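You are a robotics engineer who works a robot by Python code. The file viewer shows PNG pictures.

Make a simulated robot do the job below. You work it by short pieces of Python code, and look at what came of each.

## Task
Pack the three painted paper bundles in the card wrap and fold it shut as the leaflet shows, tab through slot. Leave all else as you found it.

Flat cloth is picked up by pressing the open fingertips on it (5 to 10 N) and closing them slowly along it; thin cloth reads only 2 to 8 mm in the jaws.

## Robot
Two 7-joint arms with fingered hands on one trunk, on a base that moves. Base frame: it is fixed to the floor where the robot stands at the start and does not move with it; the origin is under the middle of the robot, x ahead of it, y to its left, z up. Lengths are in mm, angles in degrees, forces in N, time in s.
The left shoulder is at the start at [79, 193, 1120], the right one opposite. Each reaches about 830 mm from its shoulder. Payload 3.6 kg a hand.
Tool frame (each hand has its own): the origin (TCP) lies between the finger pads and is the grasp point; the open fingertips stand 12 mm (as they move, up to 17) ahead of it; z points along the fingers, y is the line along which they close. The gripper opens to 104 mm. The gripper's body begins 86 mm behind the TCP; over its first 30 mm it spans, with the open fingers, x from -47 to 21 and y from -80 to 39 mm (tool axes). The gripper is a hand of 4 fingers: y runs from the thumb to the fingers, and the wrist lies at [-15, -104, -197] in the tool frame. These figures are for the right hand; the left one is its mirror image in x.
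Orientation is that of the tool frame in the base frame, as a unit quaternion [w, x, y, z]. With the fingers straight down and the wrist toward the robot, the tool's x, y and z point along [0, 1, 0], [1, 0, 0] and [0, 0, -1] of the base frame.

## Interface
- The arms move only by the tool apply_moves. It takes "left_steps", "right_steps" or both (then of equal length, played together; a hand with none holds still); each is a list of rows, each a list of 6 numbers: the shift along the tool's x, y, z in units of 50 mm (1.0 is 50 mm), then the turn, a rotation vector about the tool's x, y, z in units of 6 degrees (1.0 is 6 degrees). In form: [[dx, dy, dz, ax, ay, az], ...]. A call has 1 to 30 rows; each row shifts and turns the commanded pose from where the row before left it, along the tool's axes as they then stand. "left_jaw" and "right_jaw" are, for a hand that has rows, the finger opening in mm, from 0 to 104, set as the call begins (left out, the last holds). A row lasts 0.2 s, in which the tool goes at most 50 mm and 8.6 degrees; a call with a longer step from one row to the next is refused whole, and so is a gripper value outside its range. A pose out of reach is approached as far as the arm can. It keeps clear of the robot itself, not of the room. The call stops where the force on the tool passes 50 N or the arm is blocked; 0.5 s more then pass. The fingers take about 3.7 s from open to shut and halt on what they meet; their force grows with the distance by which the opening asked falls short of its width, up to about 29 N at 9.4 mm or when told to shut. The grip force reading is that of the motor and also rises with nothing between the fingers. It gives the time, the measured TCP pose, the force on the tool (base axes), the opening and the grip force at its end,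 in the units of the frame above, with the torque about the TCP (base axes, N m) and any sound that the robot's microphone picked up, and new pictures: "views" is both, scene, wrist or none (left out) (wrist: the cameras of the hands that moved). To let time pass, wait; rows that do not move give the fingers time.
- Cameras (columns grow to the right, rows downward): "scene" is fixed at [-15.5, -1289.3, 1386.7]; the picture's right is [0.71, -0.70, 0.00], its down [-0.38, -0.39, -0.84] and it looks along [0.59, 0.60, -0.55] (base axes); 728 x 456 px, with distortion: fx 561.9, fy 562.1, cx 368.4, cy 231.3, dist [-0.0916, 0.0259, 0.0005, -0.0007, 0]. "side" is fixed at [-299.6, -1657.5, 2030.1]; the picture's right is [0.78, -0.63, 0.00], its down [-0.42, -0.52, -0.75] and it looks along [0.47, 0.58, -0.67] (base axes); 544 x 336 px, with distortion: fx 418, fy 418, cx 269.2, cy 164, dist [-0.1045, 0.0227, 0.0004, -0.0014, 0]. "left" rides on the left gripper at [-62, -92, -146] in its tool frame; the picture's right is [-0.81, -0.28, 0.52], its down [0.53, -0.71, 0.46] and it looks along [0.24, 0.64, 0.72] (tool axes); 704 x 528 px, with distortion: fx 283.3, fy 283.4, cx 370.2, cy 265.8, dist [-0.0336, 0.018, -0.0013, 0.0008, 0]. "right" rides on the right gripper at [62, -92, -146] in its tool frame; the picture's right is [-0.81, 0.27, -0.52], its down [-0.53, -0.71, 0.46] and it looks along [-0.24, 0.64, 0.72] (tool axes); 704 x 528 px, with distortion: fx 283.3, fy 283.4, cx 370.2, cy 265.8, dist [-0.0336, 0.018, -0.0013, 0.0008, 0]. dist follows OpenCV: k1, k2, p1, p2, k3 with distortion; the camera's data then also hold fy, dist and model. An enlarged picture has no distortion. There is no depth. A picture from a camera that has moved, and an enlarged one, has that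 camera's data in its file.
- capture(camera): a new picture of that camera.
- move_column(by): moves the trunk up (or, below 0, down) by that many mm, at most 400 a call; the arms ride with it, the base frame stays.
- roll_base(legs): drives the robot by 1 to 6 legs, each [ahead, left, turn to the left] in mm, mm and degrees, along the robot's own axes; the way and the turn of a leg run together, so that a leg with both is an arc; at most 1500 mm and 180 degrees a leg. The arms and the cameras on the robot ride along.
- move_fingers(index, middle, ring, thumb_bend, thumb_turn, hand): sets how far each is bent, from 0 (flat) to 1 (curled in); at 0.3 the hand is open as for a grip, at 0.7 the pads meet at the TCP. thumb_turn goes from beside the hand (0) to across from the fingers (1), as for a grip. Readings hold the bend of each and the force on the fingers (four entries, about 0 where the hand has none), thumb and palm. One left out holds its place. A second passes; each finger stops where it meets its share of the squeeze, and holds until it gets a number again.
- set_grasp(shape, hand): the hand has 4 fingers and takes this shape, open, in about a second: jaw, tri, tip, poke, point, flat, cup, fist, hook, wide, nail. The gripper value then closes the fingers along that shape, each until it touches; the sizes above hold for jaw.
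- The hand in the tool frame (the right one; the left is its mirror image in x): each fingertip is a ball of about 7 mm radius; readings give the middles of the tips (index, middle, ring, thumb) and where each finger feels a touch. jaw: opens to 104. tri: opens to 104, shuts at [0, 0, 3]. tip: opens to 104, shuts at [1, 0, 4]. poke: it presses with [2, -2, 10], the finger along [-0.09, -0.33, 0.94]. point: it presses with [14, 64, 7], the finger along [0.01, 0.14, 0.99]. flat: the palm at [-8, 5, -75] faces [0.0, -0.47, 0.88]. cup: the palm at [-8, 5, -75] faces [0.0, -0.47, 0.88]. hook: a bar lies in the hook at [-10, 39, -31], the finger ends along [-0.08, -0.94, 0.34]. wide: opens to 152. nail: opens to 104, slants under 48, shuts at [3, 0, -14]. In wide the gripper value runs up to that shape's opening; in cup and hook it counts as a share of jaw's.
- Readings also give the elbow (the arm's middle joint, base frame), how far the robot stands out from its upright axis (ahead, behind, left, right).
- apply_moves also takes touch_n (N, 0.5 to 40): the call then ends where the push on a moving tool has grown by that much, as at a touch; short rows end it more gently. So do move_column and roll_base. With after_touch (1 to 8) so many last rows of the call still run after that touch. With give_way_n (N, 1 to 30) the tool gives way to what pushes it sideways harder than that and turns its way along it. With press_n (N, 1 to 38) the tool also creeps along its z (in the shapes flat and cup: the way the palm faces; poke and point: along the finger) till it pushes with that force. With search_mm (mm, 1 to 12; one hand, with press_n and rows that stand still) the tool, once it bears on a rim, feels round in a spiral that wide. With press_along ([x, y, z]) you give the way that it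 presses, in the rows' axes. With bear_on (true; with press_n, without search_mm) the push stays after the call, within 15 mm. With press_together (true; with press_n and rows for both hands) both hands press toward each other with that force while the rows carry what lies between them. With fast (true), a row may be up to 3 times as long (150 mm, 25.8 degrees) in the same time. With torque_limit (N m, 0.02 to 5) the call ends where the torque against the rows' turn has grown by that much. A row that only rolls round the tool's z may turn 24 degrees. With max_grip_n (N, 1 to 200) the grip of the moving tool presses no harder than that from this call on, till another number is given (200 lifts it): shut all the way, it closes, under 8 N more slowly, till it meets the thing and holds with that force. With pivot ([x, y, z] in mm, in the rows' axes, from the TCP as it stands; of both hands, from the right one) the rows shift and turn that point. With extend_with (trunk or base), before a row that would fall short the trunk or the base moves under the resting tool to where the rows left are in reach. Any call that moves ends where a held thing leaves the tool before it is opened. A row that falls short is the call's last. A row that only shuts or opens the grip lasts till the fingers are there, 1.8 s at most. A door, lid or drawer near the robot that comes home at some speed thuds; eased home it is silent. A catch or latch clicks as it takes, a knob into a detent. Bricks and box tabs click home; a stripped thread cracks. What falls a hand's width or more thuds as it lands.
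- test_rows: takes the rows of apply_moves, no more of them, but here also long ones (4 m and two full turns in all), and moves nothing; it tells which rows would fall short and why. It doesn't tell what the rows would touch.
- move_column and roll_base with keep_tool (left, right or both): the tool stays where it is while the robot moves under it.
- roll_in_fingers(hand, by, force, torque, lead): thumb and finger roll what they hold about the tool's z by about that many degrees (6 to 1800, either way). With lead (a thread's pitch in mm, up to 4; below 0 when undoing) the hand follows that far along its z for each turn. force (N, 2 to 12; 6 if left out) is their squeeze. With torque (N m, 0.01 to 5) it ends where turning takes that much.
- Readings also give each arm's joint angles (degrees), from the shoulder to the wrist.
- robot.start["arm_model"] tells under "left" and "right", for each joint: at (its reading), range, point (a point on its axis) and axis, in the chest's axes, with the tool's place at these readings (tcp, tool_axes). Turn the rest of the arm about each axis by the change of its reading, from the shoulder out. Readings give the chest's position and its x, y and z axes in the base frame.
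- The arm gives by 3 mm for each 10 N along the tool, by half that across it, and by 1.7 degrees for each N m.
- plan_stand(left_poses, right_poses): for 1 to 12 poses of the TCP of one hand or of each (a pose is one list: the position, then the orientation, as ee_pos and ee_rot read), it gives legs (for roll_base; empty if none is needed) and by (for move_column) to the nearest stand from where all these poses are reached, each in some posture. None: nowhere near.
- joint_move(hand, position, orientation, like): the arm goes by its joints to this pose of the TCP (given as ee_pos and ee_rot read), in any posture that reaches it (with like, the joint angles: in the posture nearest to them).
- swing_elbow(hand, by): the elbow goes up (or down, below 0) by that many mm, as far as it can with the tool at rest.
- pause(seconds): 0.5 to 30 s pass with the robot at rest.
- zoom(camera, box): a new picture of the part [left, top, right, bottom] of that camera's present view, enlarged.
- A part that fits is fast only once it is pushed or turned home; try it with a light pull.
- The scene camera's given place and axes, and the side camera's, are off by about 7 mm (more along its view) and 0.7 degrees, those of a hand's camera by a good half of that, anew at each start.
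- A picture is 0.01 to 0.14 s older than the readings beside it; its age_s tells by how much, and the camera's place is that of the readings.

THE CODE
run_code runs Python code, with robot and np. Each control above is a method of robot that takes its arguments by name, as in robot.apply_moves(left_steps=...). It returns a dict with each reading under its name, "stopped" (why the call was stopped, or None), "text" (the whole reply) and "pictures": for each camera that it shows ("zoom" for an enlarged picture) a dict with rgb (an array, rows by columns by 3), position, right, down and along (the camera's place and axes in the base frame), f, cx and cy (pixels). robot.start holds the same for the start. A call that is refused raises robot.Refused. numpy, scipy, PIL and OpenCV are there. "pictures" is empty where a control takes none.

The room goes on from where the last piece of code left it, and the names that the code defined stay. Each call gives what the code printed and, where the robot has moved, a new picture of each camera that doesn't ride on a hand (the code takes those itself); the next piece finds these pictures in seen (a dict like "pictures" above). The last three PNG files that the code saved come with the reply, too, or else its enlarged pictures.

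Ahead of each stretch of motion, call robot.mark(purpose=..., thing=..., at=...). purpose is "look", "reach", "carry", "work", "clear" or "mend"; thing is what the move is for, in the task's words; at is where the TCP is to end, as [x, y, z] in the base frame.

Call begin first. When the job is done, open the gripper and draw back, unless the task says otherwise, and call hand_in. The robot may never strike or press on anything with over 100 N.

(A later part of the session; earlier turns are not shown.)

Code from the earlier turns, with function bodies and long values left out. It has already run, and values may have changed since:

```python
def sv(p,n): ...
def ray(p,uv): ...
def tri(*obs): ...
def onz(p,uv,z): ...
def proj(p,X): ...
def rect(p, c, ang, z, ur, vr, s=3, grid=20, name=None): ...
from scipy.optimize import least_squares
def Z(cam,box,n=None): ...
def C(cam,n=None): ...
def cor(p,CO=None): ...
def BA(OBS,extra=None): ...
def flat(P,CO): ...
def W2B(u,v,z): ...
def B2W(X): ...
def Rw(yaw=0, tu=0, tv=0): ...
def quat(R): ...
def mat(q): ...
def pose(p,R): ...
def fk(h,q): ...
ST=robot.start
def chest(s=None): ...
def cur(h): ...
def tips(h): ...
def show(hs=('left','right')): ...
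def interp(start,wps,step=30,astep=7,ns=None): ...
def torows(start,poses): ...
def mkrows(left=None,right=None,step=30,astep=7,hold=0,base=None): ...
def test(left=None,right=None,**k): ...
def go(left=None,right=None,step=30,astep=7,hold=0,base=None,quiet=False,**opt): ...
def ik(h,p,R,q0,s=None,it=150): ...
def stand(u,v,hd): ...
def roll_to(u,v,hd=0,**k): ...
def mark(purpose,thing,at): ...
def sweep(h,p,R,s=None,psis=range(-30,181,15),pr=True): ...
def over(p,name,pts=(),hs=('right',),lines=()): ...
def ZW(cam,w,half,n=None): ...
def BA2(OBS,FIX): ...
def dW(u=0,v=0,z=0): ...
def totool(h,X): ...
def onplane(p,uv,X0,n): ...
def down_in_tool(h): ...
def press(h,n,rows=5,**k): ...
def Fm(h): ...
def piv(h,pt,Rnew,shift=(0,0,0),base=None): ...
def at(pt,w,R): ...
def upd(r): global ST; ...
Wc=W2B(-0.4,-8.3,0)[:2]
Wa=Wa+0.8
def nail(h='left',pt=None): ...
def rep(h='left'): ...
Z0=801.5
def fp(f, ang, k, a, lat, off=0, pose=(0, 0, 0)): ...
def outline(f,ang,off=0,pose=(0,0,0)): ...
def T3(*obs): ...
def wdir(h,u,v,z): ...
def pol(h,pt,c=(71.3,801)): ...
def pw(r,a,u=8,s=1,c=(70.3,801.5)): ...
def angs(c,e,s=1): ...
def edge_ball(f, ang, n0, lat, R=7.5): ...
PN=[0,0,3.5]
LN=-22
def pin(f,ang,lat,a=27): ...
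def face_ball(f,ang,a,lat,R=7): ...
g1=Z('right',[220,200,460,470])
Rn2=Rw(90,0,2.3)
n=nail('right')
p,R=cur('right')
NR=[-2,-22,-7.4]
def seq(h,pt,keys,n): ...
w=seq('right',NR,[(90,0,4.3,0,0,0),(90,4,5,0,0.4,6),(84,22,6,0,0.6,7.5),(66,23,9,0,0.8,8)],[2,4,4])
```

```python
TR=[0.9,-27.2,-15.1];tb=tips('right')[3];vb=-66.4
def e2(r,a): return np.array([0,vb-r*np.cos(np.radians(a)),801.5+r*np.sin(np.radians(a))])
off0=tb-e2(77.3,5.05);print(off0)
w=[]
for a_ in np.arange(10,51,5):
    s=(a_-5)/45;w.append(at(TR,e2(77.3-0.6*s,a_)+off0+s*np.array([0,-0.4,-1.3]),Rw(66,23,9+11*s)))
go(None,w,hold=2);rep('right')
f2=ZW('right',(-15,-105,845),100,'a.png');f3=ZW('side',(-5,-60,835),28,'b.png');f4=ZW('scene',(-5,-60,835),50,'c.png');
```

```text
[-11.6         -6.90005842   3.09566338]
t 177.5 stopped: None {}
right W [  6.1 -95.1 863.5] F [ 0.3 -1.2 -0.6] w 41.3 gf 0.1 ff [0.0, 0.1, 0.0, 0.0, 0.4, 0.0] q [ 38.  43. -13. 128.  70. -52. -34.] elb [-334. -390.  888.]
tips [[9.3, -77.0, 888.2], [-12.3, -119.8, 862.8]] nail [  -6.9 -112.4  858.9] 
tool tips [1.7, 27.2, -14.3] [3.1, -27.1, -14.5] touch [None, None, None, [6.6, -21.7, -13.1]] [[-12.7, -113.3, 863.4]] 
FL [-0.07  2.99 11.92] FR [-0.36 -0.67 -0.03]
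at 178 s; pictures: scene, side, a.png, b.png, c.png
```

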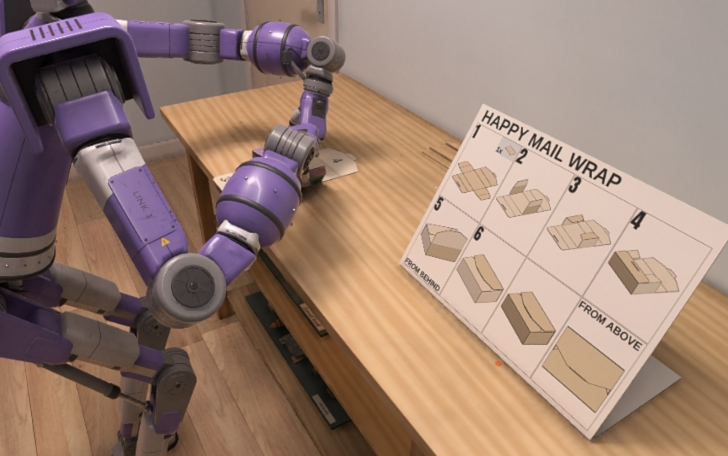

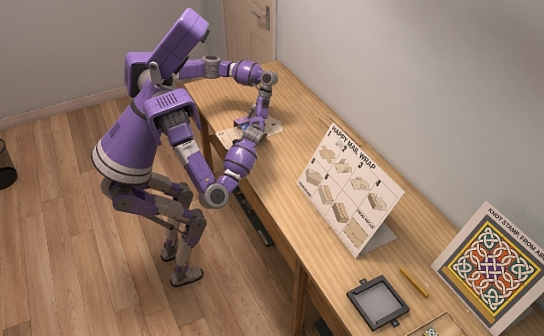

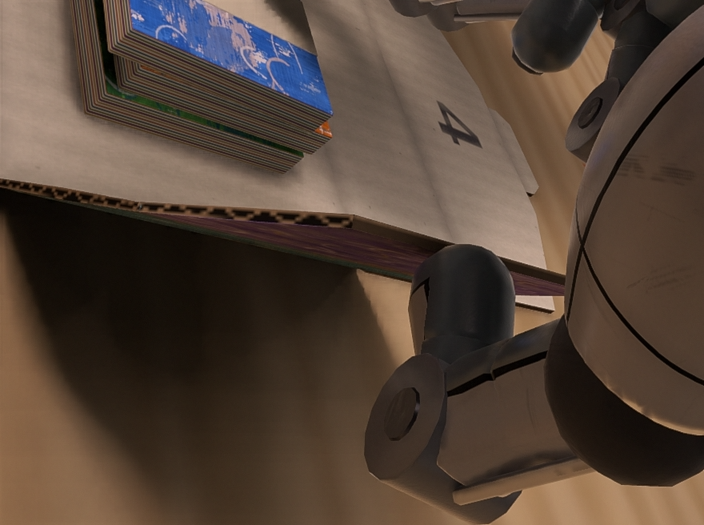

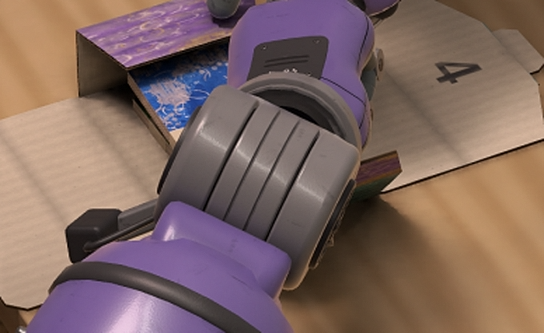

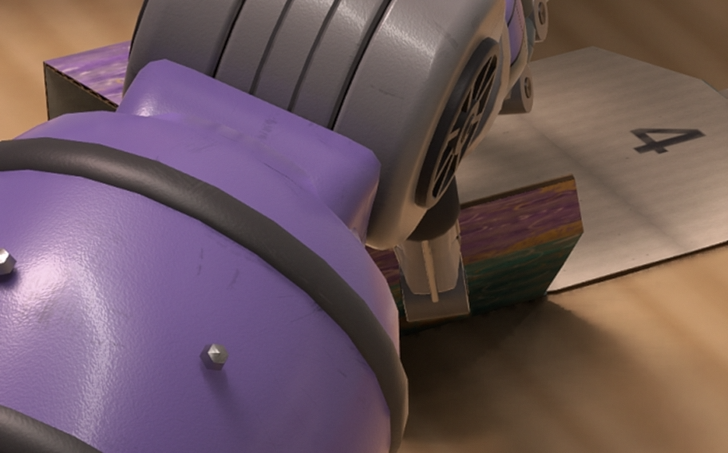

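```python
def body(h,pose=None):
    p,R=pose or cur(h);s=1 if h=='right' else -1
    P={'iPIP':(3,50,-36),'iMCP':(8,28,-74),'mPIP':(-10,42,-32),'mDIP':(-10,12,-27),'rPIP':(-27,40,-36),'rMCP':(-32,26,-76),'tMCP':(2,-48,-55),'cam':(62,-92,-146),'wrist':(-15,-104,-197)}
    return {k:B2W(p+R@np.array([s*v[0],v[1],v[2]])).round().tolist() for k,v in P.items()}
print(body('left'))
TR=[2,-27.1,-14.8];cb2=(66.4,801.5)
w=[at(TR,pw(r_,a_,u_,-1,cb2),Rw(y_,23,t_))+(s_,) for r_,a_,u_,y_,t_,s_ in [(75,50.5,-12,68,21,3.5),(69,56,-13,74,21,5),(67,66,-14,82,21,12),(66,76,-15,88,20,12),(66,86,-16,90,19,12)]]
print(body('right',w[-1][:2]))
go(None,w,hold=1,touch_n=7);rep('right')
f2=ZW('right',(-15,-65,835),150,'a.png');f1=ZW('left',(-15,-50,835),110,'b.png');f3=ZW('side',(-5,-30,835),28,'c.png');
```

```text
{'iPIP': [19.0, -34.0, 859.0], 'iMCP': [33.0, -29.0, 900.0], 'mPIP': [31.0, -26.0, 853.0], 'mDIP': [36.0, 4.0, 859.0], 'rPIP': [48.0, -26.0, 850.0], 'rMCP': [70.0, -30.0, 886.0], 'tMCP': [48.0, 47.0, 909.0], 'cam': [38.0, 53.0, 1026.0], 'wrist': [130.0, 38.0, 1039.0]}
{'iPIP': [-25.0, -4.0, 910.0], 'iMCP': [-45.0, -36.0, 935.0], 'mPIP': [-12.0, -12.0, 909.0], 'mDIP': [-10.0, -39.0, 895.0], 'rPIP': [2.0, -18.0, 918.0], 'rMCP': [-9.0, -44.0, 950.0], 'tMCP': [-32.0, -103.0, 896.0], 'cam': [-122.0, -164.0, 938.0], 'wrist': [-72.0, -200.0, 1007.0]}
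t 181.8 stopped: None {}
right W [ -7.7 -41.2 861.8] F [ 0.3 -0.4 -0.1] w 41.0 gf 0.1 ff [0.0, 0.0, 0.0, 0.0, 0.6, 0.0] q [ 51.  40. -26. 125.  74. -61. -50.] elb [-275. -372.  896.]
tips [[-14.8, -19.5, 882.5], [-16.3, -70.7, 864.4]] nail [-13.2 -62.5 859.6] 
tool tips [1.7, 27.2, -14.3] [3.1, -27.1, -14.5] touch [None, None, None, [9.4, -21.7, -8.7]] [[-19.8, -63.1, 858.8]] 
FL [-0.21  2.   10.  ] FR [ 0.28 -0.35 -0.1 ]
at 182 s; pictures: scene, side, a.png, b.png, c.png
```

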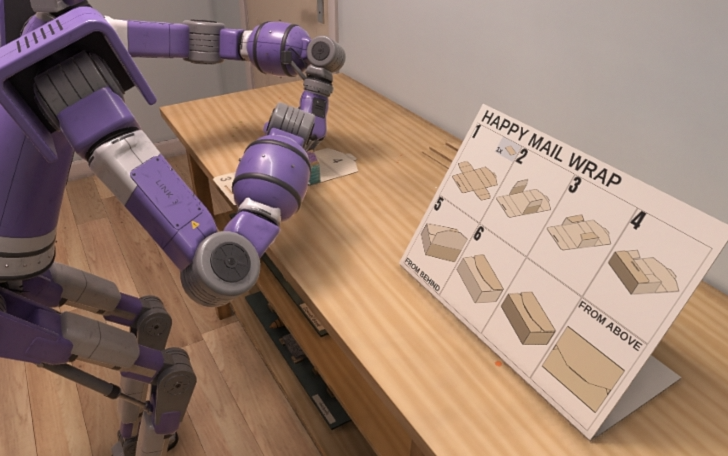

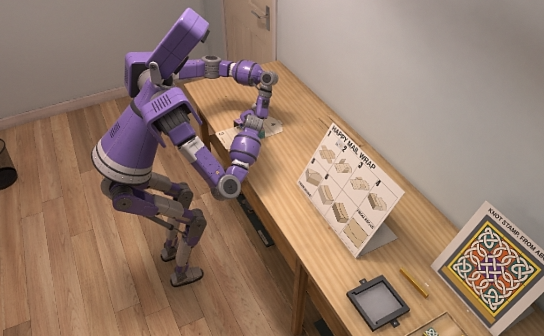

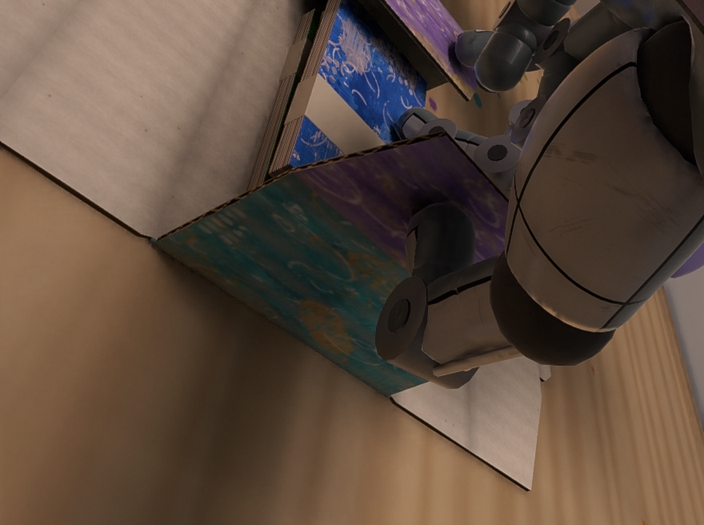

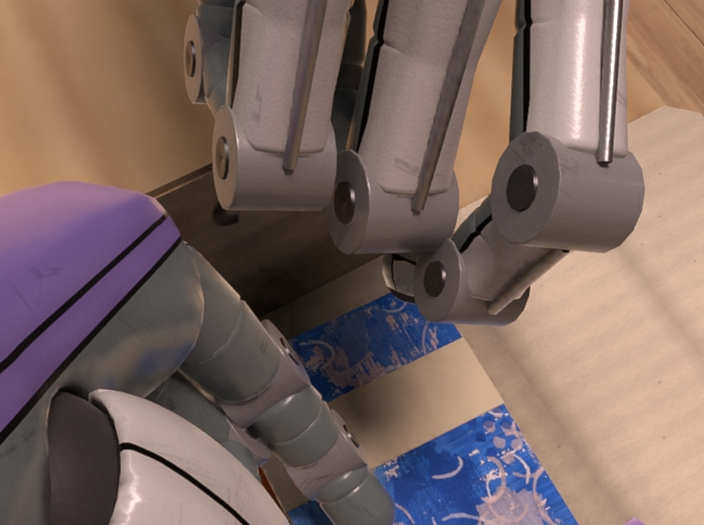

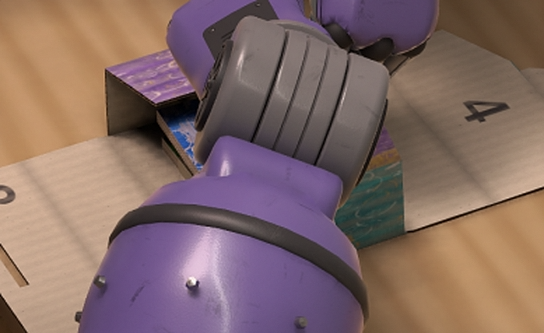

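```python
def fitpose(obs):
    # obs: (picture, uv, wrap point)
    def f(x):
        c,s=np.cos(np.radians(x[2])),np.sin(np.radians(x[2]));o=[]
        for p,uv,w in obs:
            q=B2W(onz(cor(p),uv,w[2]));o+=[q[0]-(x[0]+c*w[0]-s*w[1]),q[1]-(x[1]+s*w[0]+c*w[1])]
        return np.array(o)
    so=least_squares(f,[0,0,0.]);print('pose',so.x.round(2),'res',so.fun.round(1));return so.x
def setpose(x):
    global Wc,Wa
    Wc=W2B(x[0],x[1],0)[:2];Wa=Wa+x[2]
x=fitpose([(f2,(153,238),(-49,-70.3,Z0)),(f2,(391,397),(49,-70.3,Z0)),(f2,(530,489),(143,-70.7,Z0))])
setpose(x)
RN=22;Rq=Rw(90,RN,30);pq=at(PN,pin(2,(46,7),-18,26.5),Rq)
mark('reach','card wrap, flap 2',pq[0])
go(None,[(W2B(-13,-82,864),Rw(90,RN,24),12),(pq[0]+dW(0,0,2),Rq,12)],quiet=True)
upd(robot.set_grasp(shape='tip',hand='right'));show(('right',));rep('right')
f2=ZW('right',(-15,-100,835),130,'a.png');f1=ZW('left',(-15,-100,835),60,'b.png');f3=ZW('scene',(0,-90,835),40,'c.png');
```

```text
pose [-1.33  2.18  0.03] res [-0.8  0.1  0.6 -0.3  0.2  0.2]
t 184.9 stopped: None {}
right W [ -20.  -118.5  859.2] F [-0.4  0.5  1. ] w 101.4 gf 0.0 ff [0.0, 0.1, 0.0, 0.0, 0.0, 0.0] q [ 35.  48.  -9. 119. 102. -57. -73.] elb [-341. -411.  910.]
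tips [[-18.7, -67.1, 886.1], [-19.6, -167.5, 829.2]] nail [ -16.6 -158.4  825.9] 
tool tips [-0.3, 58.0, 2.5] [0.3, -57.4, 1.8] touch [] [] 
FL [-0.06 -0.22 11.5 ] FR [-0.41  0.53  1.  ]
at 185 s; pictures: scene, side, a.png, b.png, c.png
```

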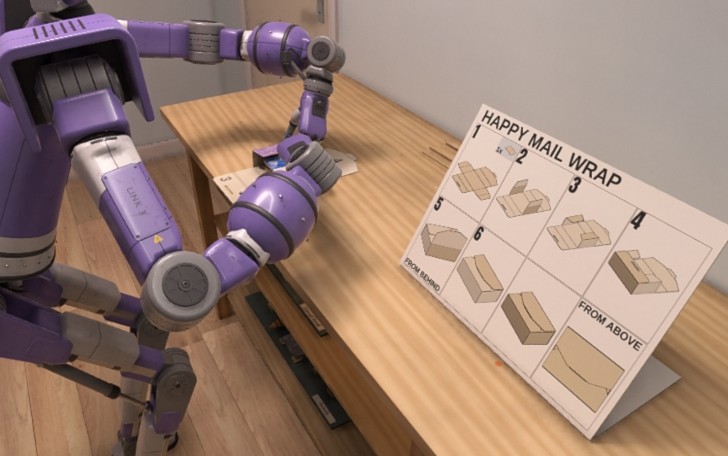

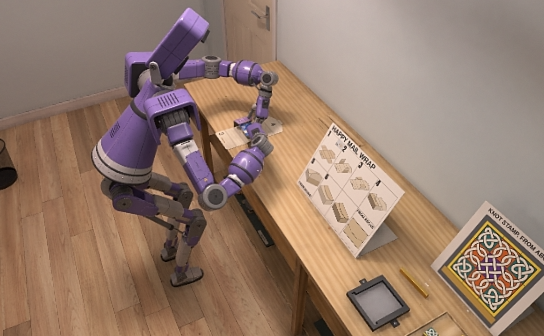

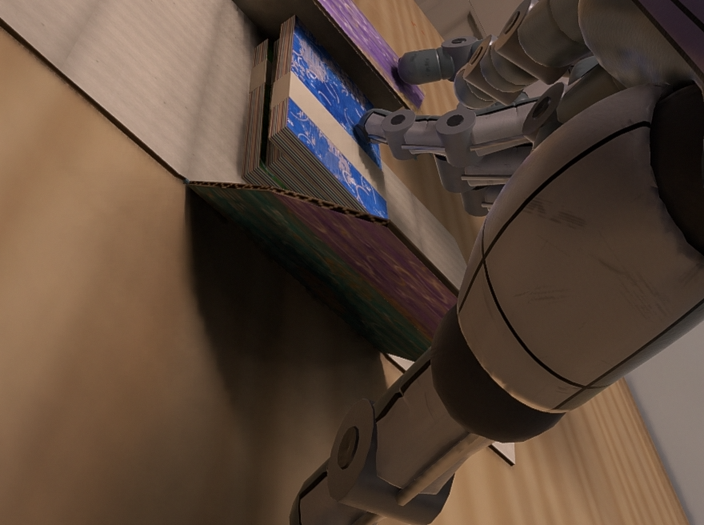

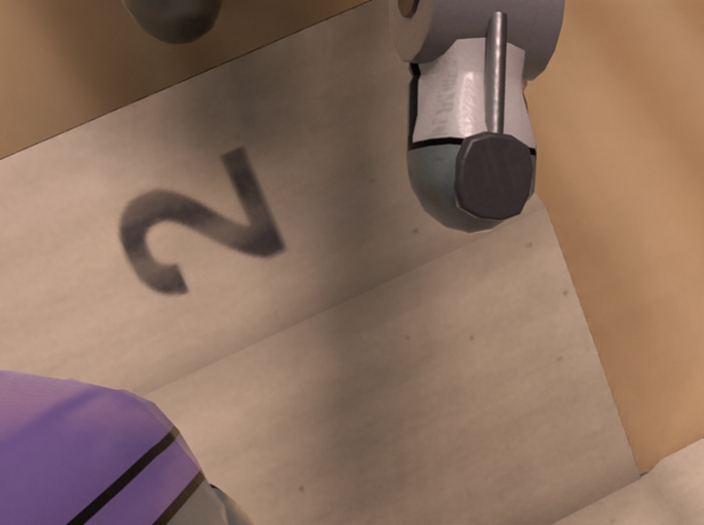

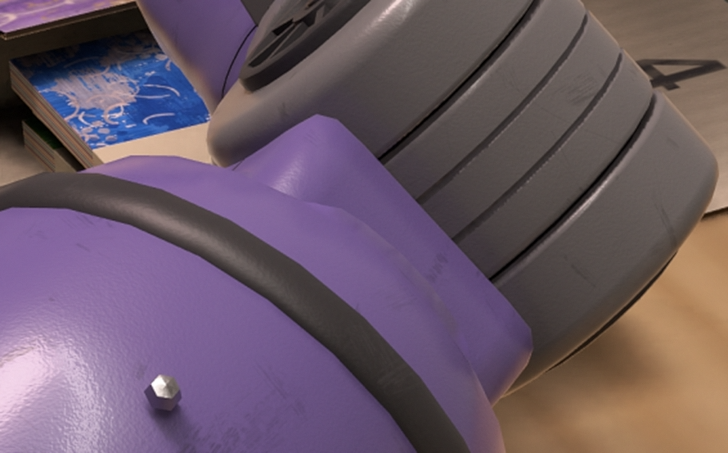

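```python
def fitang(f,obs,a0):
    # obs: (picture, uv, (k,a,lat,off))
    def r(a): return np.concatenate([proj(cor(p),W2B(*fp(f,a,*g)))[0]-uv for p,uv,g in obs])
    so=least_squares(r,np.array(a0,float));print('angles',so.x.round(1),'res px',so.fun.round());return so.x
a2=fitang(2,[(f2,(275,187),(1,0,-48,0)),(f2,(387,220),(1,34,-36.3,0)),(f1,(540,195),(1,0,-48,0))],(42,6))
print(fp(2,a2,1,34,0),proj(cor(f2),W2B(-49,-70.3,Z0)))
aq=(a2[0]+2,a2[1]);Rq=Rw(90,RN,32);pq=at(PN,pin(2,aq,-18,26),Rq)
wb=[at(PN,pin(2,a_,-18,26),Rw(90,RN,t_))+(5,) for a_,t_ in [((55,10),17),((59,28),-4),((58,48),-20)]]
wc=[at(PN,pin(2,a_,-18,26),Rw(90,RN,t_))+(4,) for a_,t_ in [((56,68),-31),((57,88),-38)]]
test(None,[pq]+wb+wc,astep=5);print(body('right',wc[-1][:2]));print(body('left'))
go(None,[pq+(1,)],right_jaw=0,max_grip_n=8,hold=12);rep('right')
f2=ZW('right',(-15,-110,850),80,'a.png');f1=ZW('left',(-15,-110,850),60,'b.png');
```

```text
angles [46.   4.5] res px [ -7.   5.   2.   1.  12. -12.]
[   0.         -121.97726032  858.90713852] [[185.11155985 181.83586172]]
19 rows: every row is in reach
right fingertips at the last pose, as now bent (base frame): [[592.0, -398.0, 819.0], [579.0, -415.0, 896.0], [592.0, -412.0, 908.0], [574.0, -489.0, 891.0]]
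{'iPIP': [-36.0, -12.0, 851.0], 'iMCP': [-54.0, -9.0, 890.0], 'mPIP': [-22.0, -17.0, 856.0], 'mDIP': [-20.0, -44.0, 871.0], 'rPIP': [-8.0, -13.0, 866.0], 'rMCP': [-18.0, 0.0, 905.0], 'tMCP': [-42.0, -78.0, 925.0], 'cam': [-132.0, -74.0, 1001.0], 'wrist': [-79.0, -37.0, 1068.0]}
{'iPIP': [20.0, -38.0, 861.0], 'iMCP': [34.0, -33.0, 902.0], 'mPIP': [32.0, -30.0, 855.0], 'mDIP': [36.0, -0.0, 861.0], 'rPIP': [49.0, -30.0, 851.0], 'rMCP': [72.0, -34.0, 887.0], 'tMCP': [49.0, 44.0, 910.0], 'cam': [39.0, 50.0, 1027.0], 'wrist': [130.0, 36.0, 1041.0]}
t 188.6 stopped: None {}
right W [ -18.6 -116.7  856. ] F [ 1.2 -0.1  0.4] w 1.3 gf 0.0 ff [0.0, 0.0, 0.1, 0.0, 0.0, 0.1] q [ 34.  46.  -8. 118. 104. -57. -76.] elb [-345. -404.  900.]
tips [[-18.3, -109.2, 854.7], [-17.6, -126.3, 846.0]] nail [ -14.6 -117.1  843.1] 
tool tips [1.6, 5.7, 4.8] [0.3, -13.4, 3.5] touch [] [] 
FL [-0.43 -1.06 10.54] FR [-0.03 -0.06  0.11]
at 189 s; pictures: scene, side, a.png, b.png
```

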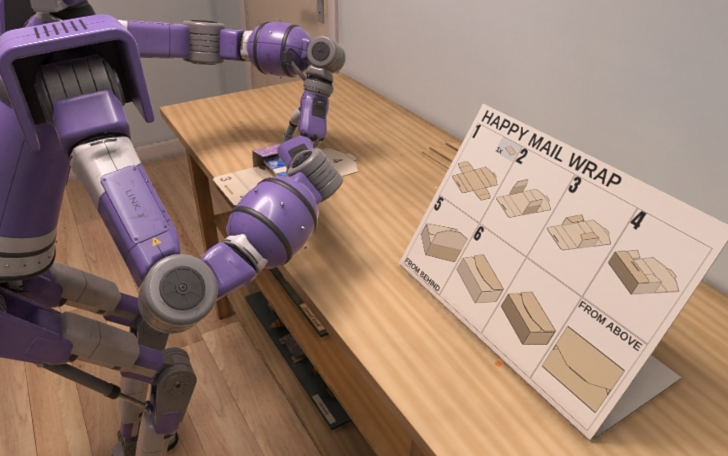

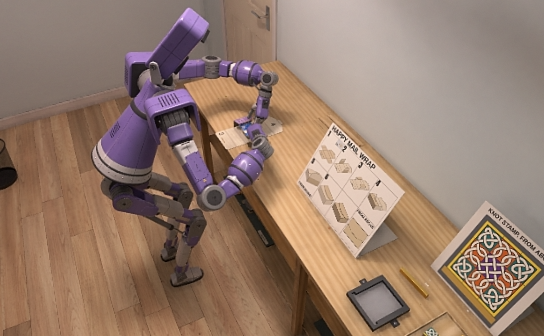

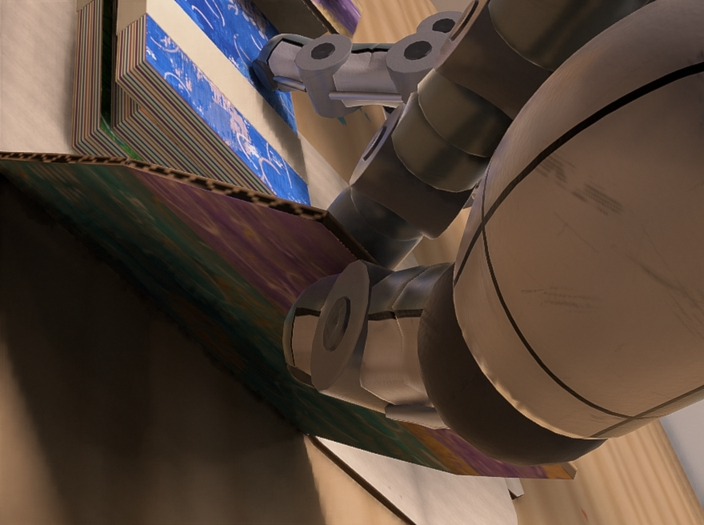

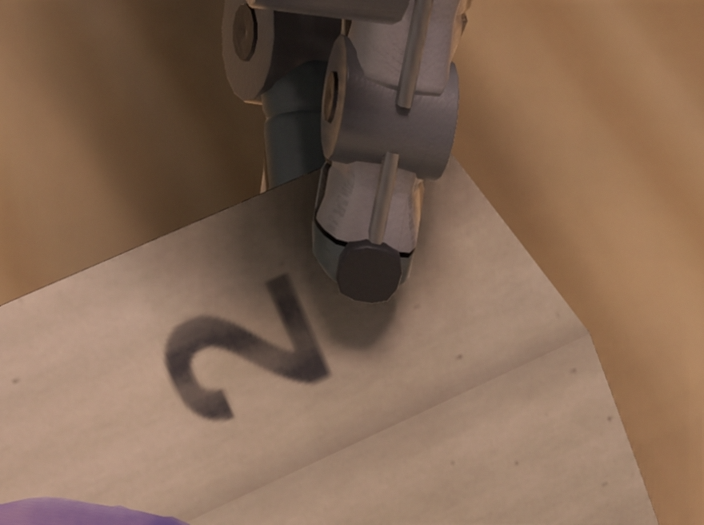

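```python
p,R=cur('right');go(None,[(p,R)],hold=2,right_jaw=0);rep('right')
if ST['right_finger forces'][4]>5:
    mark('work','card wrap, flap 2',W2B(-18,-48,850))
    go(None,wb+wc,astep=5,hold=2);rep('right')
f2=ZW('right',(-15,-75,845),110,'a.png');f1=ZW('left',(-15,-70,845),80,'b.png');f3=ZW('scene',(0,-40,840),45,'c.png');
```

```text
t 189.8 stopped: None {}
right W [ -18.4 -116.4  855.9] F [ 0.7  0.6 -0.3] w 0.2 gf 7.7 ff [8.1, 0.0, 0.1, 0.1, 7.6, 0.0] q [ 34.  46.  -8. 118. 104. -57. -76.] elb [-345. -404.  900.]
tips [[-18.6, -111.7, 853.3], [-16.8, -124.7, 849.7]] nail [ -13.8 -115.5  846.8] 
tool tips [2.0, 2.6, 4.3] [-1.1, -10.3, 1.4] touch [[2.1, -2.0, 5.0], None, None, [0.6, -4.1, 1.6]] [[-18.4, -115.2, 850.2], [-18.3, -119.0, 852.3]] 
FL [-0.22 -1.28 10.68] FR [0.63 0.57 0.15]
t 194.6 stopped: None {}
right W [-19.7 -72.  855.5] F [ 3.2 -0.6  1.6] w 0.2 gf 7.9 ff [6.9, 0.0, 0.0, 0.1, 8.2, 0.0] q [  91.   28.  -67.  124.   52. -107.  -24.] elb [-127. -312.  978.]
tips [[-20.9, -73.3, 849.9], [-18.1, -80.7, 861.1]] nail [-15.2 -80.3 851.6] 
tool tips [3.1, 2.4, 4.4] [-1.1, -10.3, 1.4] touch [[3.2, -1.3, 3.0], None, None, [1.0, -4.2, 3.0]] [[-21.5, -75.5, 853.2], [-19.5, -77.3, 855.6]] 
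FL [-0.51 -0.22 10.63] FR [ 3.13 -0.4   1.38]
at 195 s; pictures: scene, side, a.png, b.png, c.png
```

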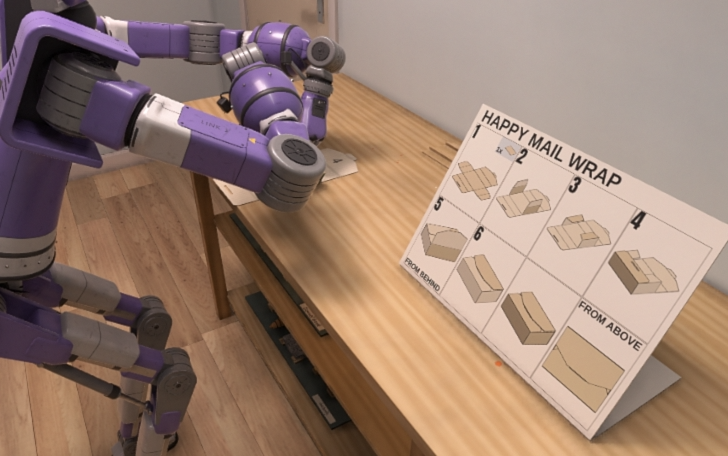

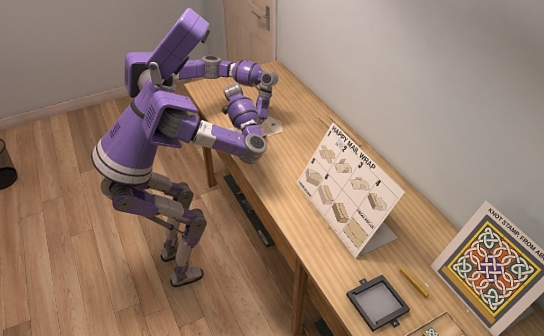

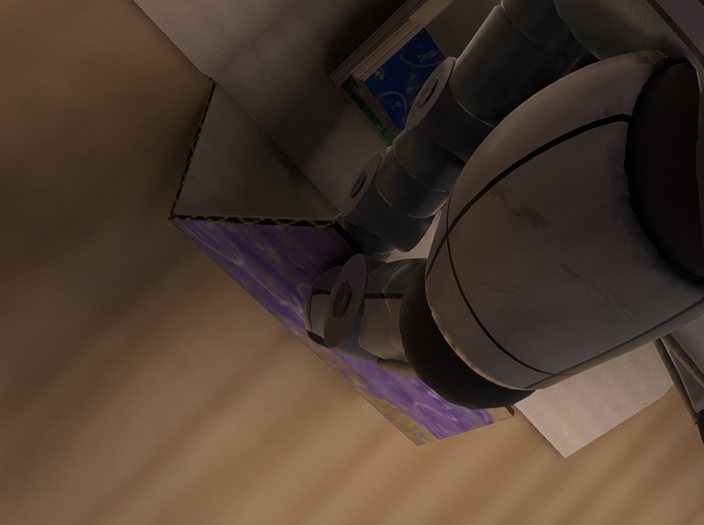

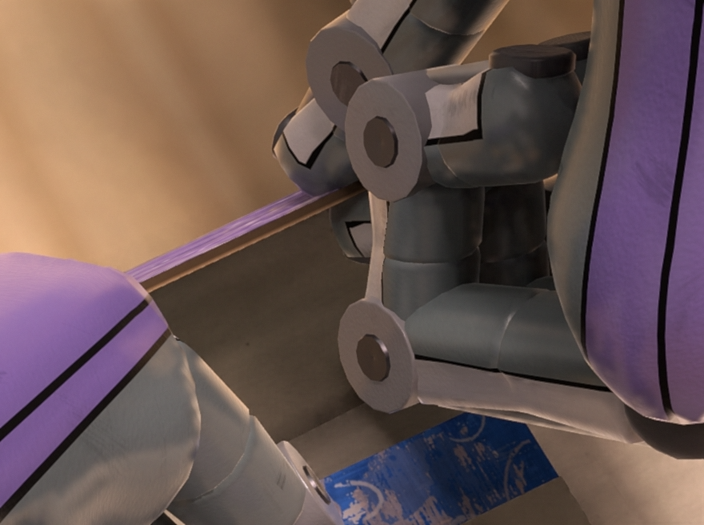

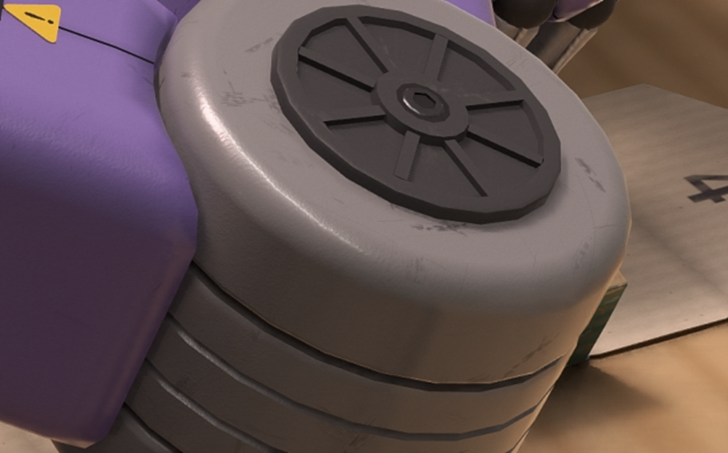

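```python
a2=fitang(2,[(f2,(172,217),(1,0,-48,0)),(f2,(335,222),(1,34,-36.3,0.8)),(f2,(417,445),(1,0,48,1.6))],(57,80))
rep('left')
tr=tips('right')[3];tl=tips('left')[3];TL_=np.array(ST['left_fingertips'][3])
S=np.linspace(0,1,6)[1:]
wr=[at([-0.5,-10.3-8*min(1,s*1.6),2.5],tr+[0.8*s,4*s,-3*s],Rw(90,RN,-38+12*s)) for s in S]
wl=[at(TL_,tl+[0.5*s,1.5*s,2.5*s],Rw(-104+6*s,LN,27-15*s)) for s in S]
go(wl,wr,right_jaw=20,max_grip_n=200,hold=2);rep('right');rep('left')
f2=ZW('right',(-15,-55,845),130,'a.png');f1=ZW('left',(-5,0,845),150,'b.png');
```

```text
angles [54.3 80. ] res px [0. 3. 2. 1. 1. 4.]
tips [[10.8, 1.6, 833.5], [22.2, 45.3, 851.4]] nail [ 17.8  43.  842.6] 
tool tips [0.2, 24.3, 4.5] [0.4, -24.3, 3.5] touch [[6.7, 25.0, 11.4], None, None, [4.5, -27.4, 11.6]] [[13.9, 3.4, 824.7], [23.5, 51.3, 844.0]] 
FL [-0.51 -0.22 10.63] FR [ 3.13 -0.4   1.38]
t 196.8 stopped: None {}
left W [ 23.   24.4 849.7] F [-0.5 -0.4  1.4] w 33.3 gf 0.1 ff [0.0, 0.0, 0.0, 0.0, 1.1, 0.0] q [104.  22. -75.  74. 106. -87. -38.] elb [ -82.  289. 1032.]
right W [-19.4 -59.4 853.8] F [ 0.4 -0.6  0.7] w 24.6 gf 0.2 ff [0.0, 0.0, 0.1, 0.0, 0.9, 0.0] q [ 89.  34. -64. 126.  56. -94. -23.] elb [-142. -339.  979.]
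tips [[-18.2, -46.6, 843.6], [-18.3, -82.8, 861.9]] nail [-15.4 -80.4 852.6] 
tool tips [0.2, 16.0, 3.8] [0.0, -24.6, 3.1] touch [None, None, None, [0.1, -16.7, 4.6]] [[-17.8, -76.3, 857.2]] 
FL [-0.5  -0.45  1.37] FR [ 0.01 -0.54  0.65]
tips [[18.0, 0.8, 841.3], [25.1, 48.9, 850.3]] nail [ 21.4  44.4 842.2] 
tool tips [-0.1, 25.1, 4.8] [0.4, -24.3, 3.5] touch [None, None, None, [6.1, -27.1, 11.4]] [[27.8, 52.9, 841.4]] 
FL [-0.5  -0.45  1.37] FR [ 0.01 -0.54  0.65]
at 197 s; pictures: scene, side, a.png, b.png
```

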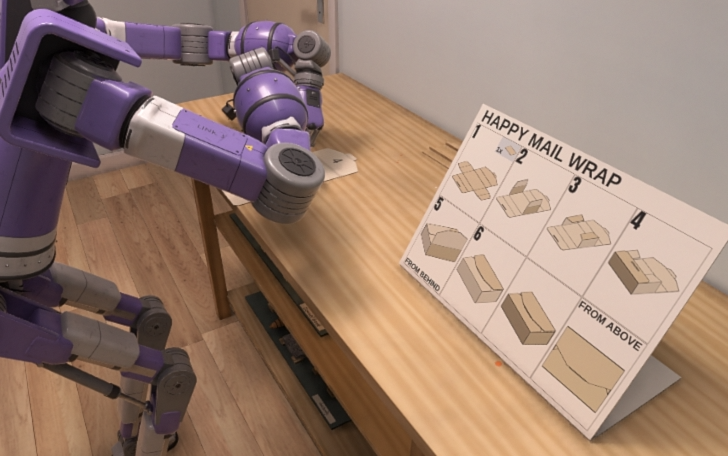

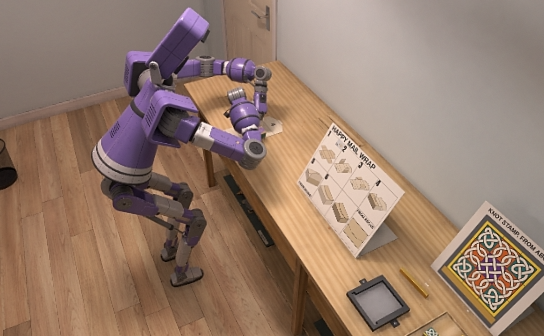

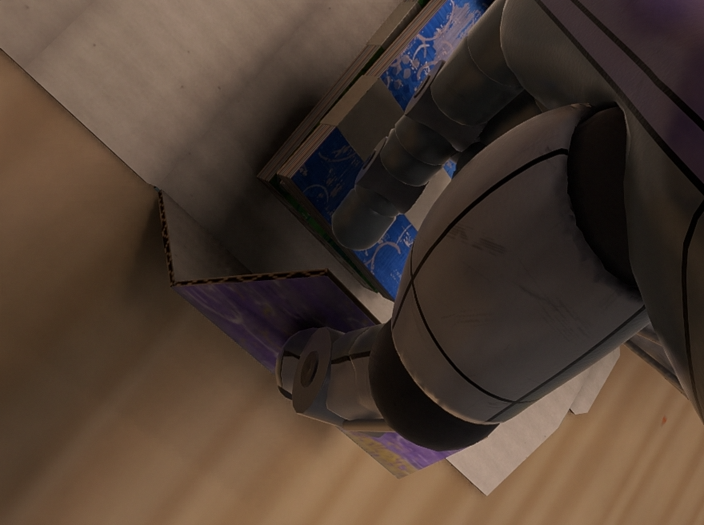

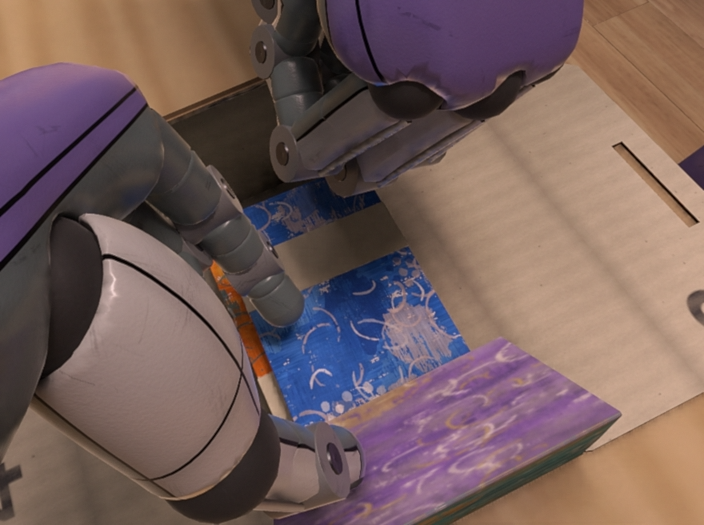

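```python
TR=np.array(ST['right_fingertips'][3]);tl=tips('left')[3]
keys=np.array([(56,76,28.5,-26),(63,92,26,-24),(75,104,22.5,-21),(90,96,21,-19)],float)
N=12;S=np.linspace(0,1,N+1)[1:]
K=np.array([[np.interp(s*3,range(4),keys[:,j]) for j in range(4)] for s in S])
wr=[at(TR,face_ball(2,k[:2],k[2],-18,7.5),Rw(90,RN,k[3])) for k in K]
wl=[at([0.4,-24.3-12.7*min(1,(i+1)/4.5),3.3],tl+(np.array([24,48,854])-tl)*min(1,(i+1)/5),Rw(-98+8*min(1,(i+1)/8),LN,12-18*min(1,(i+1)/5))) for i in range(N)]
test(wl,wr)
go(wl,wr,left_jaw=58,hold=1);rep('right');rep('left')
f2=ZW('right',(-5,-15,845),150,'a.png');f1=ZW('left',(-5,0,845),150,'b.png');
```

```text
12 rows: every row is in reach
left fingertips at the last pose, as now bent (base frame): [[636.0, -394.0, 858.0], [669.0, -367.0, 901.0], [688.0, -368.0, 901.0], [646.0, -346.0, 854.0]]
right fingertips at the last pose, as now bent (base frame): [[597.0, -382.0, 837.0], [585.0, -382.0, 891.0], [598.0, -383.0, 906.0], [589.0, -416.0, 851.0]]
t 200.5 stopped: None {}
left W [ 23.4  11.1 860.6] F [ 0.  -0.6  1.3] w 57.3 gf 0.1 ff [0.0, 0.0, 0.0, 0.0, 1.2, 0.0] q [ 97.  28. -67.  80. 111. -78. -40.] elb [-105.  325. 1006.]
right W [-18.8 -23.2 847.5] F [0.7 1.5 4.8] w 20.3 gf 0.0 ff [0.0, 0.0, 0.0, 0.0, 5.1, 0.0] q [ 86.  31. -64. 125.  54. -89. -22.] elb [-146. -325.  965.]
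tips [[-17.6, -9.3, 838.8], [-16.3, -44.6, 852.4]] nail [-13.4 -41.2 843.4] 
tool tips [0.2, 16.0, 3.8] [-1.3, -21.8, 3.2] touch [None, None, None, [3.7, -24.4, 11.9]] [[-17.7, -50.4, 843.8]] 
FL [ 0.02 -0.61  1.3 ] FR [0.72 1.47 4.8 ]
tips [[22.4, -25.2, 860.5], [22.3, 47.4, 853.9]] nail [ 19.3  40.5 847.2] 
tool tips [0.7, 36.1, 4.0] [0.0, -36.8, 3.1] touch [None, None, None, [5.4, -39.7, 10.9]] [[24.4, 49.3, 844.4]] 
FL [ 0.02 -0.61  1.3 ] FR [0.72 1.47 4.8 ]
at 201 s; pictures: scene, side, a.png, b.png
```

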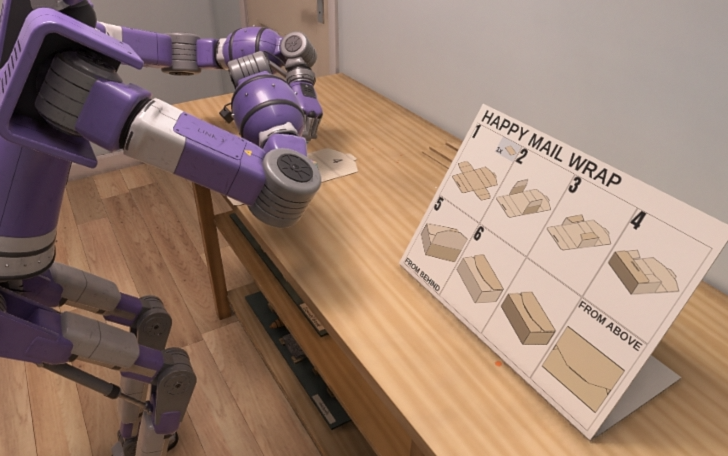

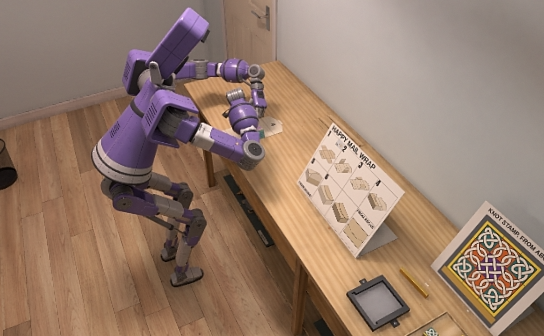

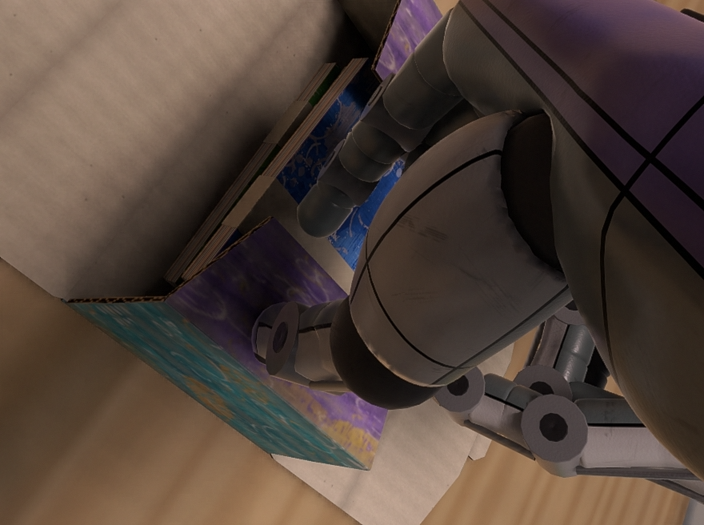

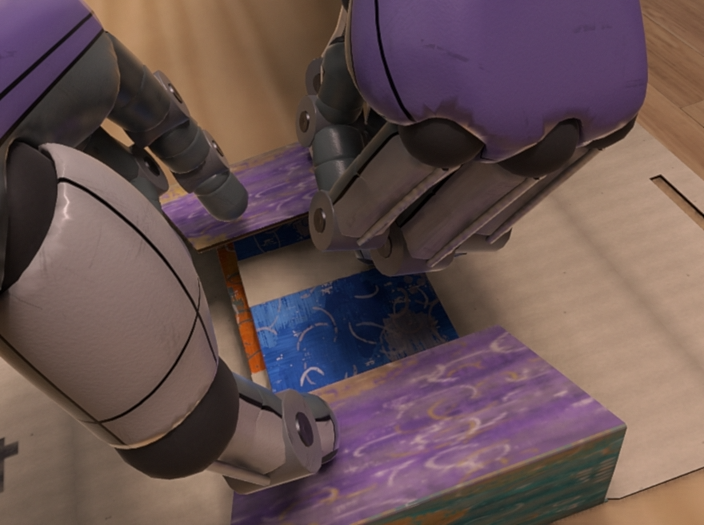

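```python
x=fitpose([(f2,(66,300),(-49,-70.3,Z0)),(f2,(271,456),(49,-70.3,Z0)),(f1,(610,497),(-49,70.8,Z0))])
a2=fitang(2,[(f2,(166,297),(1,0,-48,1)),(f2,(274,215),(1,34,-36.3,0.8)),(f2,(367,469),(1,0,48,1.6))],(90,90))
a1=fitang(1,[(f1,(626,425),(1,0,-48,1.6)),(f1,(500,326),(1,34,-36.3,1.6))],(90,90))
for f_,a_ in((1,a1),(2,a2)): print(fp(f_,a_,1,0,0).round(1),fp(f_,a_,1,34,0).round(1))
over(f2,'a.png',hs=(),lines=outline(2,a2,1)+outline(1,a1,1)+outline(3,(0,0))+outline(4,(0,0,0)));over(f1,'b.png',hs=(),lines=outline(2,a2,1.6)+outline(1,a1,1.6)+outline(3,(0,0)))
```

```text
pose [ 1.2   0.3  -0.34] res [-1.1  0.6  1.3 -0.3 -0.2 -0.3]
angles [108.3  71.4] res px [ 2.  3. -0.  2.  5. -3.]
angles [93.2 97.5] res px [ 10. -11.   7.  -0.]
[  0.   67.9 844.7] [  0.   34.5 838.4]
[  0.  -56.7 842.6] [  0.  -22.7 842.8]
at 201 s; pictures: a.png, b.png
```

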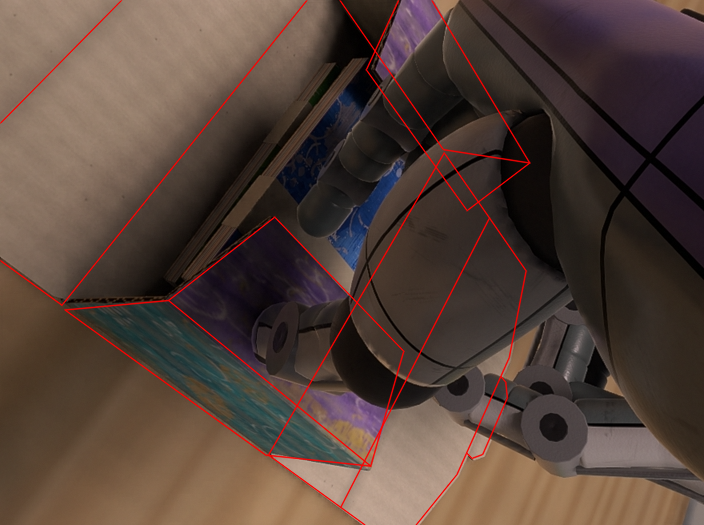

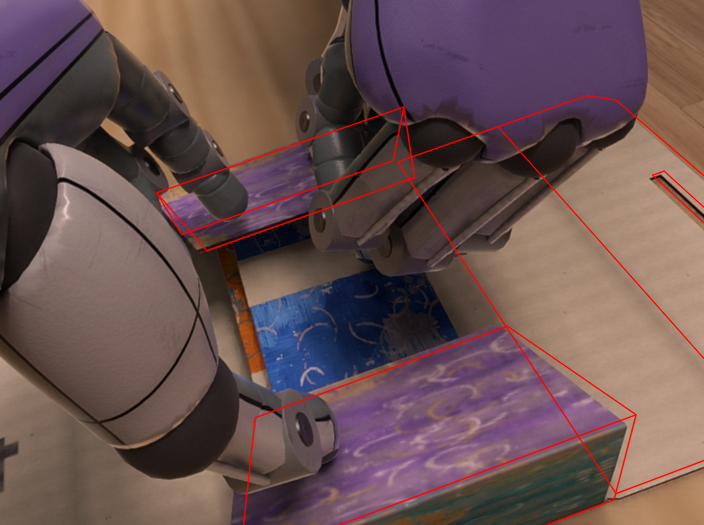

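```python
p,R=cur('right');tl=tips('left')[3];N=10
wr=[(p+dW(-0.5,-12.5,1.2)*min(1,(i+1)/6),R) for i in range(N)]
wl=[at([0,-36.8-11.2*min(1,(i+1)/4),3.0],tl+np.array([1.5,0.5,0.3])*min(1,(i+1)/4),Rw(-90,LN,-6+6.5*np.clip((i-5)/4,0,1))) for i in range(N)]
go(wl,wr,left_jaw=80,hold=2);rep('right');rep('left')
f2=ZW('right',(-5,-15,845),150,'a.png');f1=ZW('left',(-5,0,845),150,'b.png');
```

```text
t 203.7 stopped: None {}
left W [ 25.8  -0.9 856.3] F [-0.4 -0.2  1.8] w 79.2 gf 0.1 ff [0.1, 0.0, 0.0, 0.0, 0.9, 0.0] q [100.  25. -71.  78. 108. -78. -35.] elb [ -90.  305. 1023.]
right W [-19.2 -36.7 847.6] F [ 1.3 -0.   5.2] w 22.1 gf 0.0 ff [0.0, 0.0, 0.1, 0.0, 5.1, 0.0] q [ 86.  34. -63. 126.  55. -89. -23.] elb [-150. -339.  968.]
tips [[-18.0, -22.8, 838.9], [-17.9, -58.3, 852.5]] nail [-15.  -54.8 843.5] 
tool tips [0.2, 16.0, 3.8] [-0.2, -22.0, 2.8] touch [None, None, None, [3.8, -25.8, 12.1]] [[-18.1, -65.2, 844.2]] 
FL [-0.17 -0.05  1.32] FR [1.36 0.35 5.69]
tips [[24.3, -48.1, 852.3], [24.3, 47.3, 854.3]] nail [ 21.4  41.1 846.9] 
tool tips [0.0, 47.2, 3.9] [-0.4, -48.2, 2.7] touch [None, None, None, [4.9, -51.6, 10.0]] [[26.5, 50.8, 845.6]] 
FL [-0.17 -0.05  1.32] FR [1.36 0.35 5.69]
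at 205 s; pictures: scene, side, a.png, b.png
```

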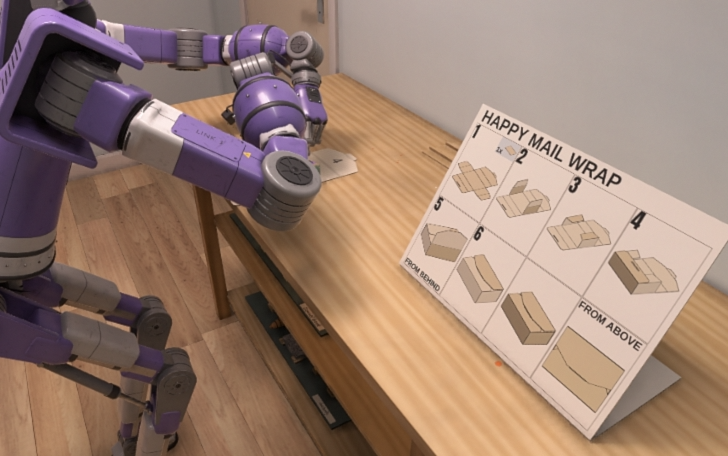

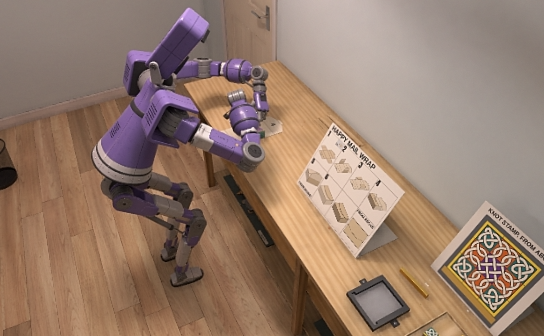

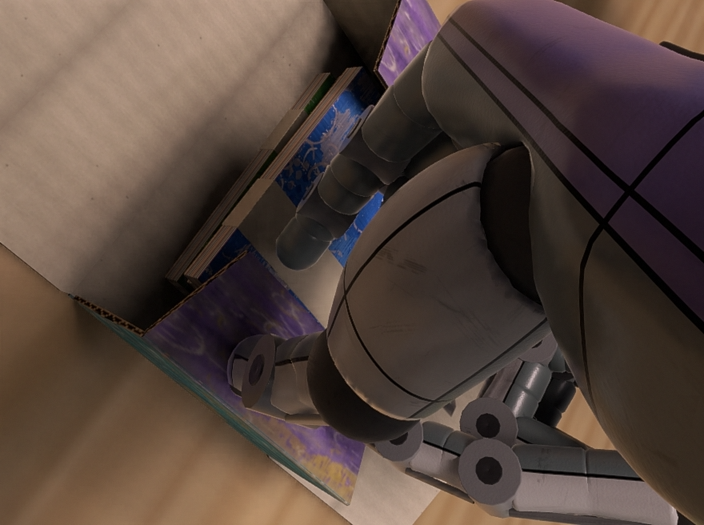

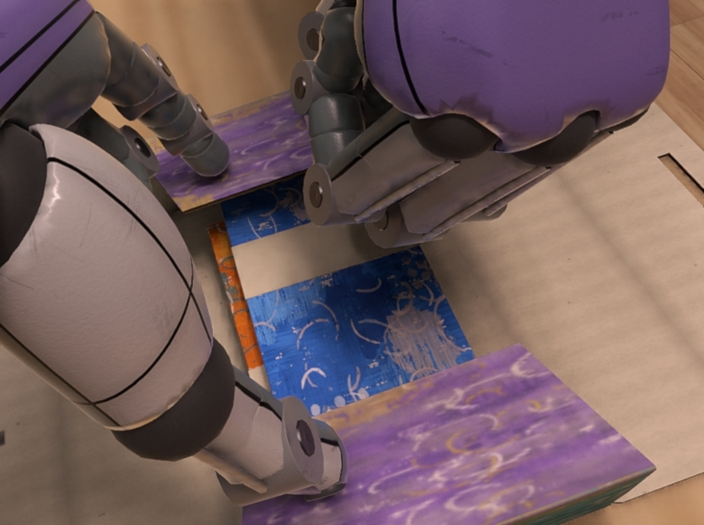

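```python
p,R=cur('right');TN=[1.5,-27.2,-15];R3=Rw(84,6,26)
w=[(p+dW(0,0,6),R,3),(p+dW(-8,-3,28),Rw(90,RN,-13),11),at(TN,(-110,-56,865),Rw(86,11,14))+(22,),at(TN,(-157,-52,828),R3)+(18,)]
test(None,[x[:2] for x in w]+[at(TN,(-151,-52,790),R3)])
mark('reach','card wrap, flap 3',at(TN,(-151,-52,790),R3)[0])
go(None,w[:3],astep=6,quiet=True)
upd(robot.set_grasp(shape='nail',hand='right'))
go(None,[w[3][:2]+(8,)],right_jaw=40,hold=3);rep('right');rep('left')
g1=Z('right',[100,40,560,480],'a.png');rect(cor(g1),Wc,Wa,800.5,(-180,-40),(-100,100),s=5,grid=10,name='b.png');f1=ZW('left',(-35,0,835),180,'c.png');
```

```text
11 rows: every row is in reach
right fingertips at the last pose, as now bent (base frame): [[475.0, -351.0, 792.0], [467.0, -392.0, 829.0], [480.0, -405.0, 836.0], [463.0, -386.0, 775.0]]
t 212.6 stopped: None {}
right W [-150.9  -20.3  825. ] F [ 0.4 -0.   0.6] w 40.7 gf 0.0 ff [0.0, 0.0, 0.1, 0.1, 0.0, 0.0] q [ 47.  61. -48. 138.  81. -34. -38.] elb [-319. -448.  962.]
tips [[-152.0, -1.7, 849.1], [-157.3, -52.4, 826.1]] nail [-155.9  -43.4  821.8] 
tool tips [2.6, 27.2, -13.5] [2.0, -28.7, -15.7] touch [] [] 
FL [0.39 0.25 2.19] FR [ 0.04 -0.    0.07]
tips [[24.0, -43.8, 851.2], [23.6, 43.3, 852.8]] nail [ 20.6  37.2 845.4] 
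tool tips [-0.2, 42.7, 4.1] [-1.1, -44.4, 3.4] touch [[5.3, 46.4, 11.0], None, None, [5.4, -47.7, 11.5]] [[26.5, -47.4, 842.7], [26.5, 46.7, 842.9]] 
FL [0.39 0.25 2.19] FR [ 0.04 -0.    0.07]
at 213 s; pictures: scene, side, a.png, b.png, c.png
```

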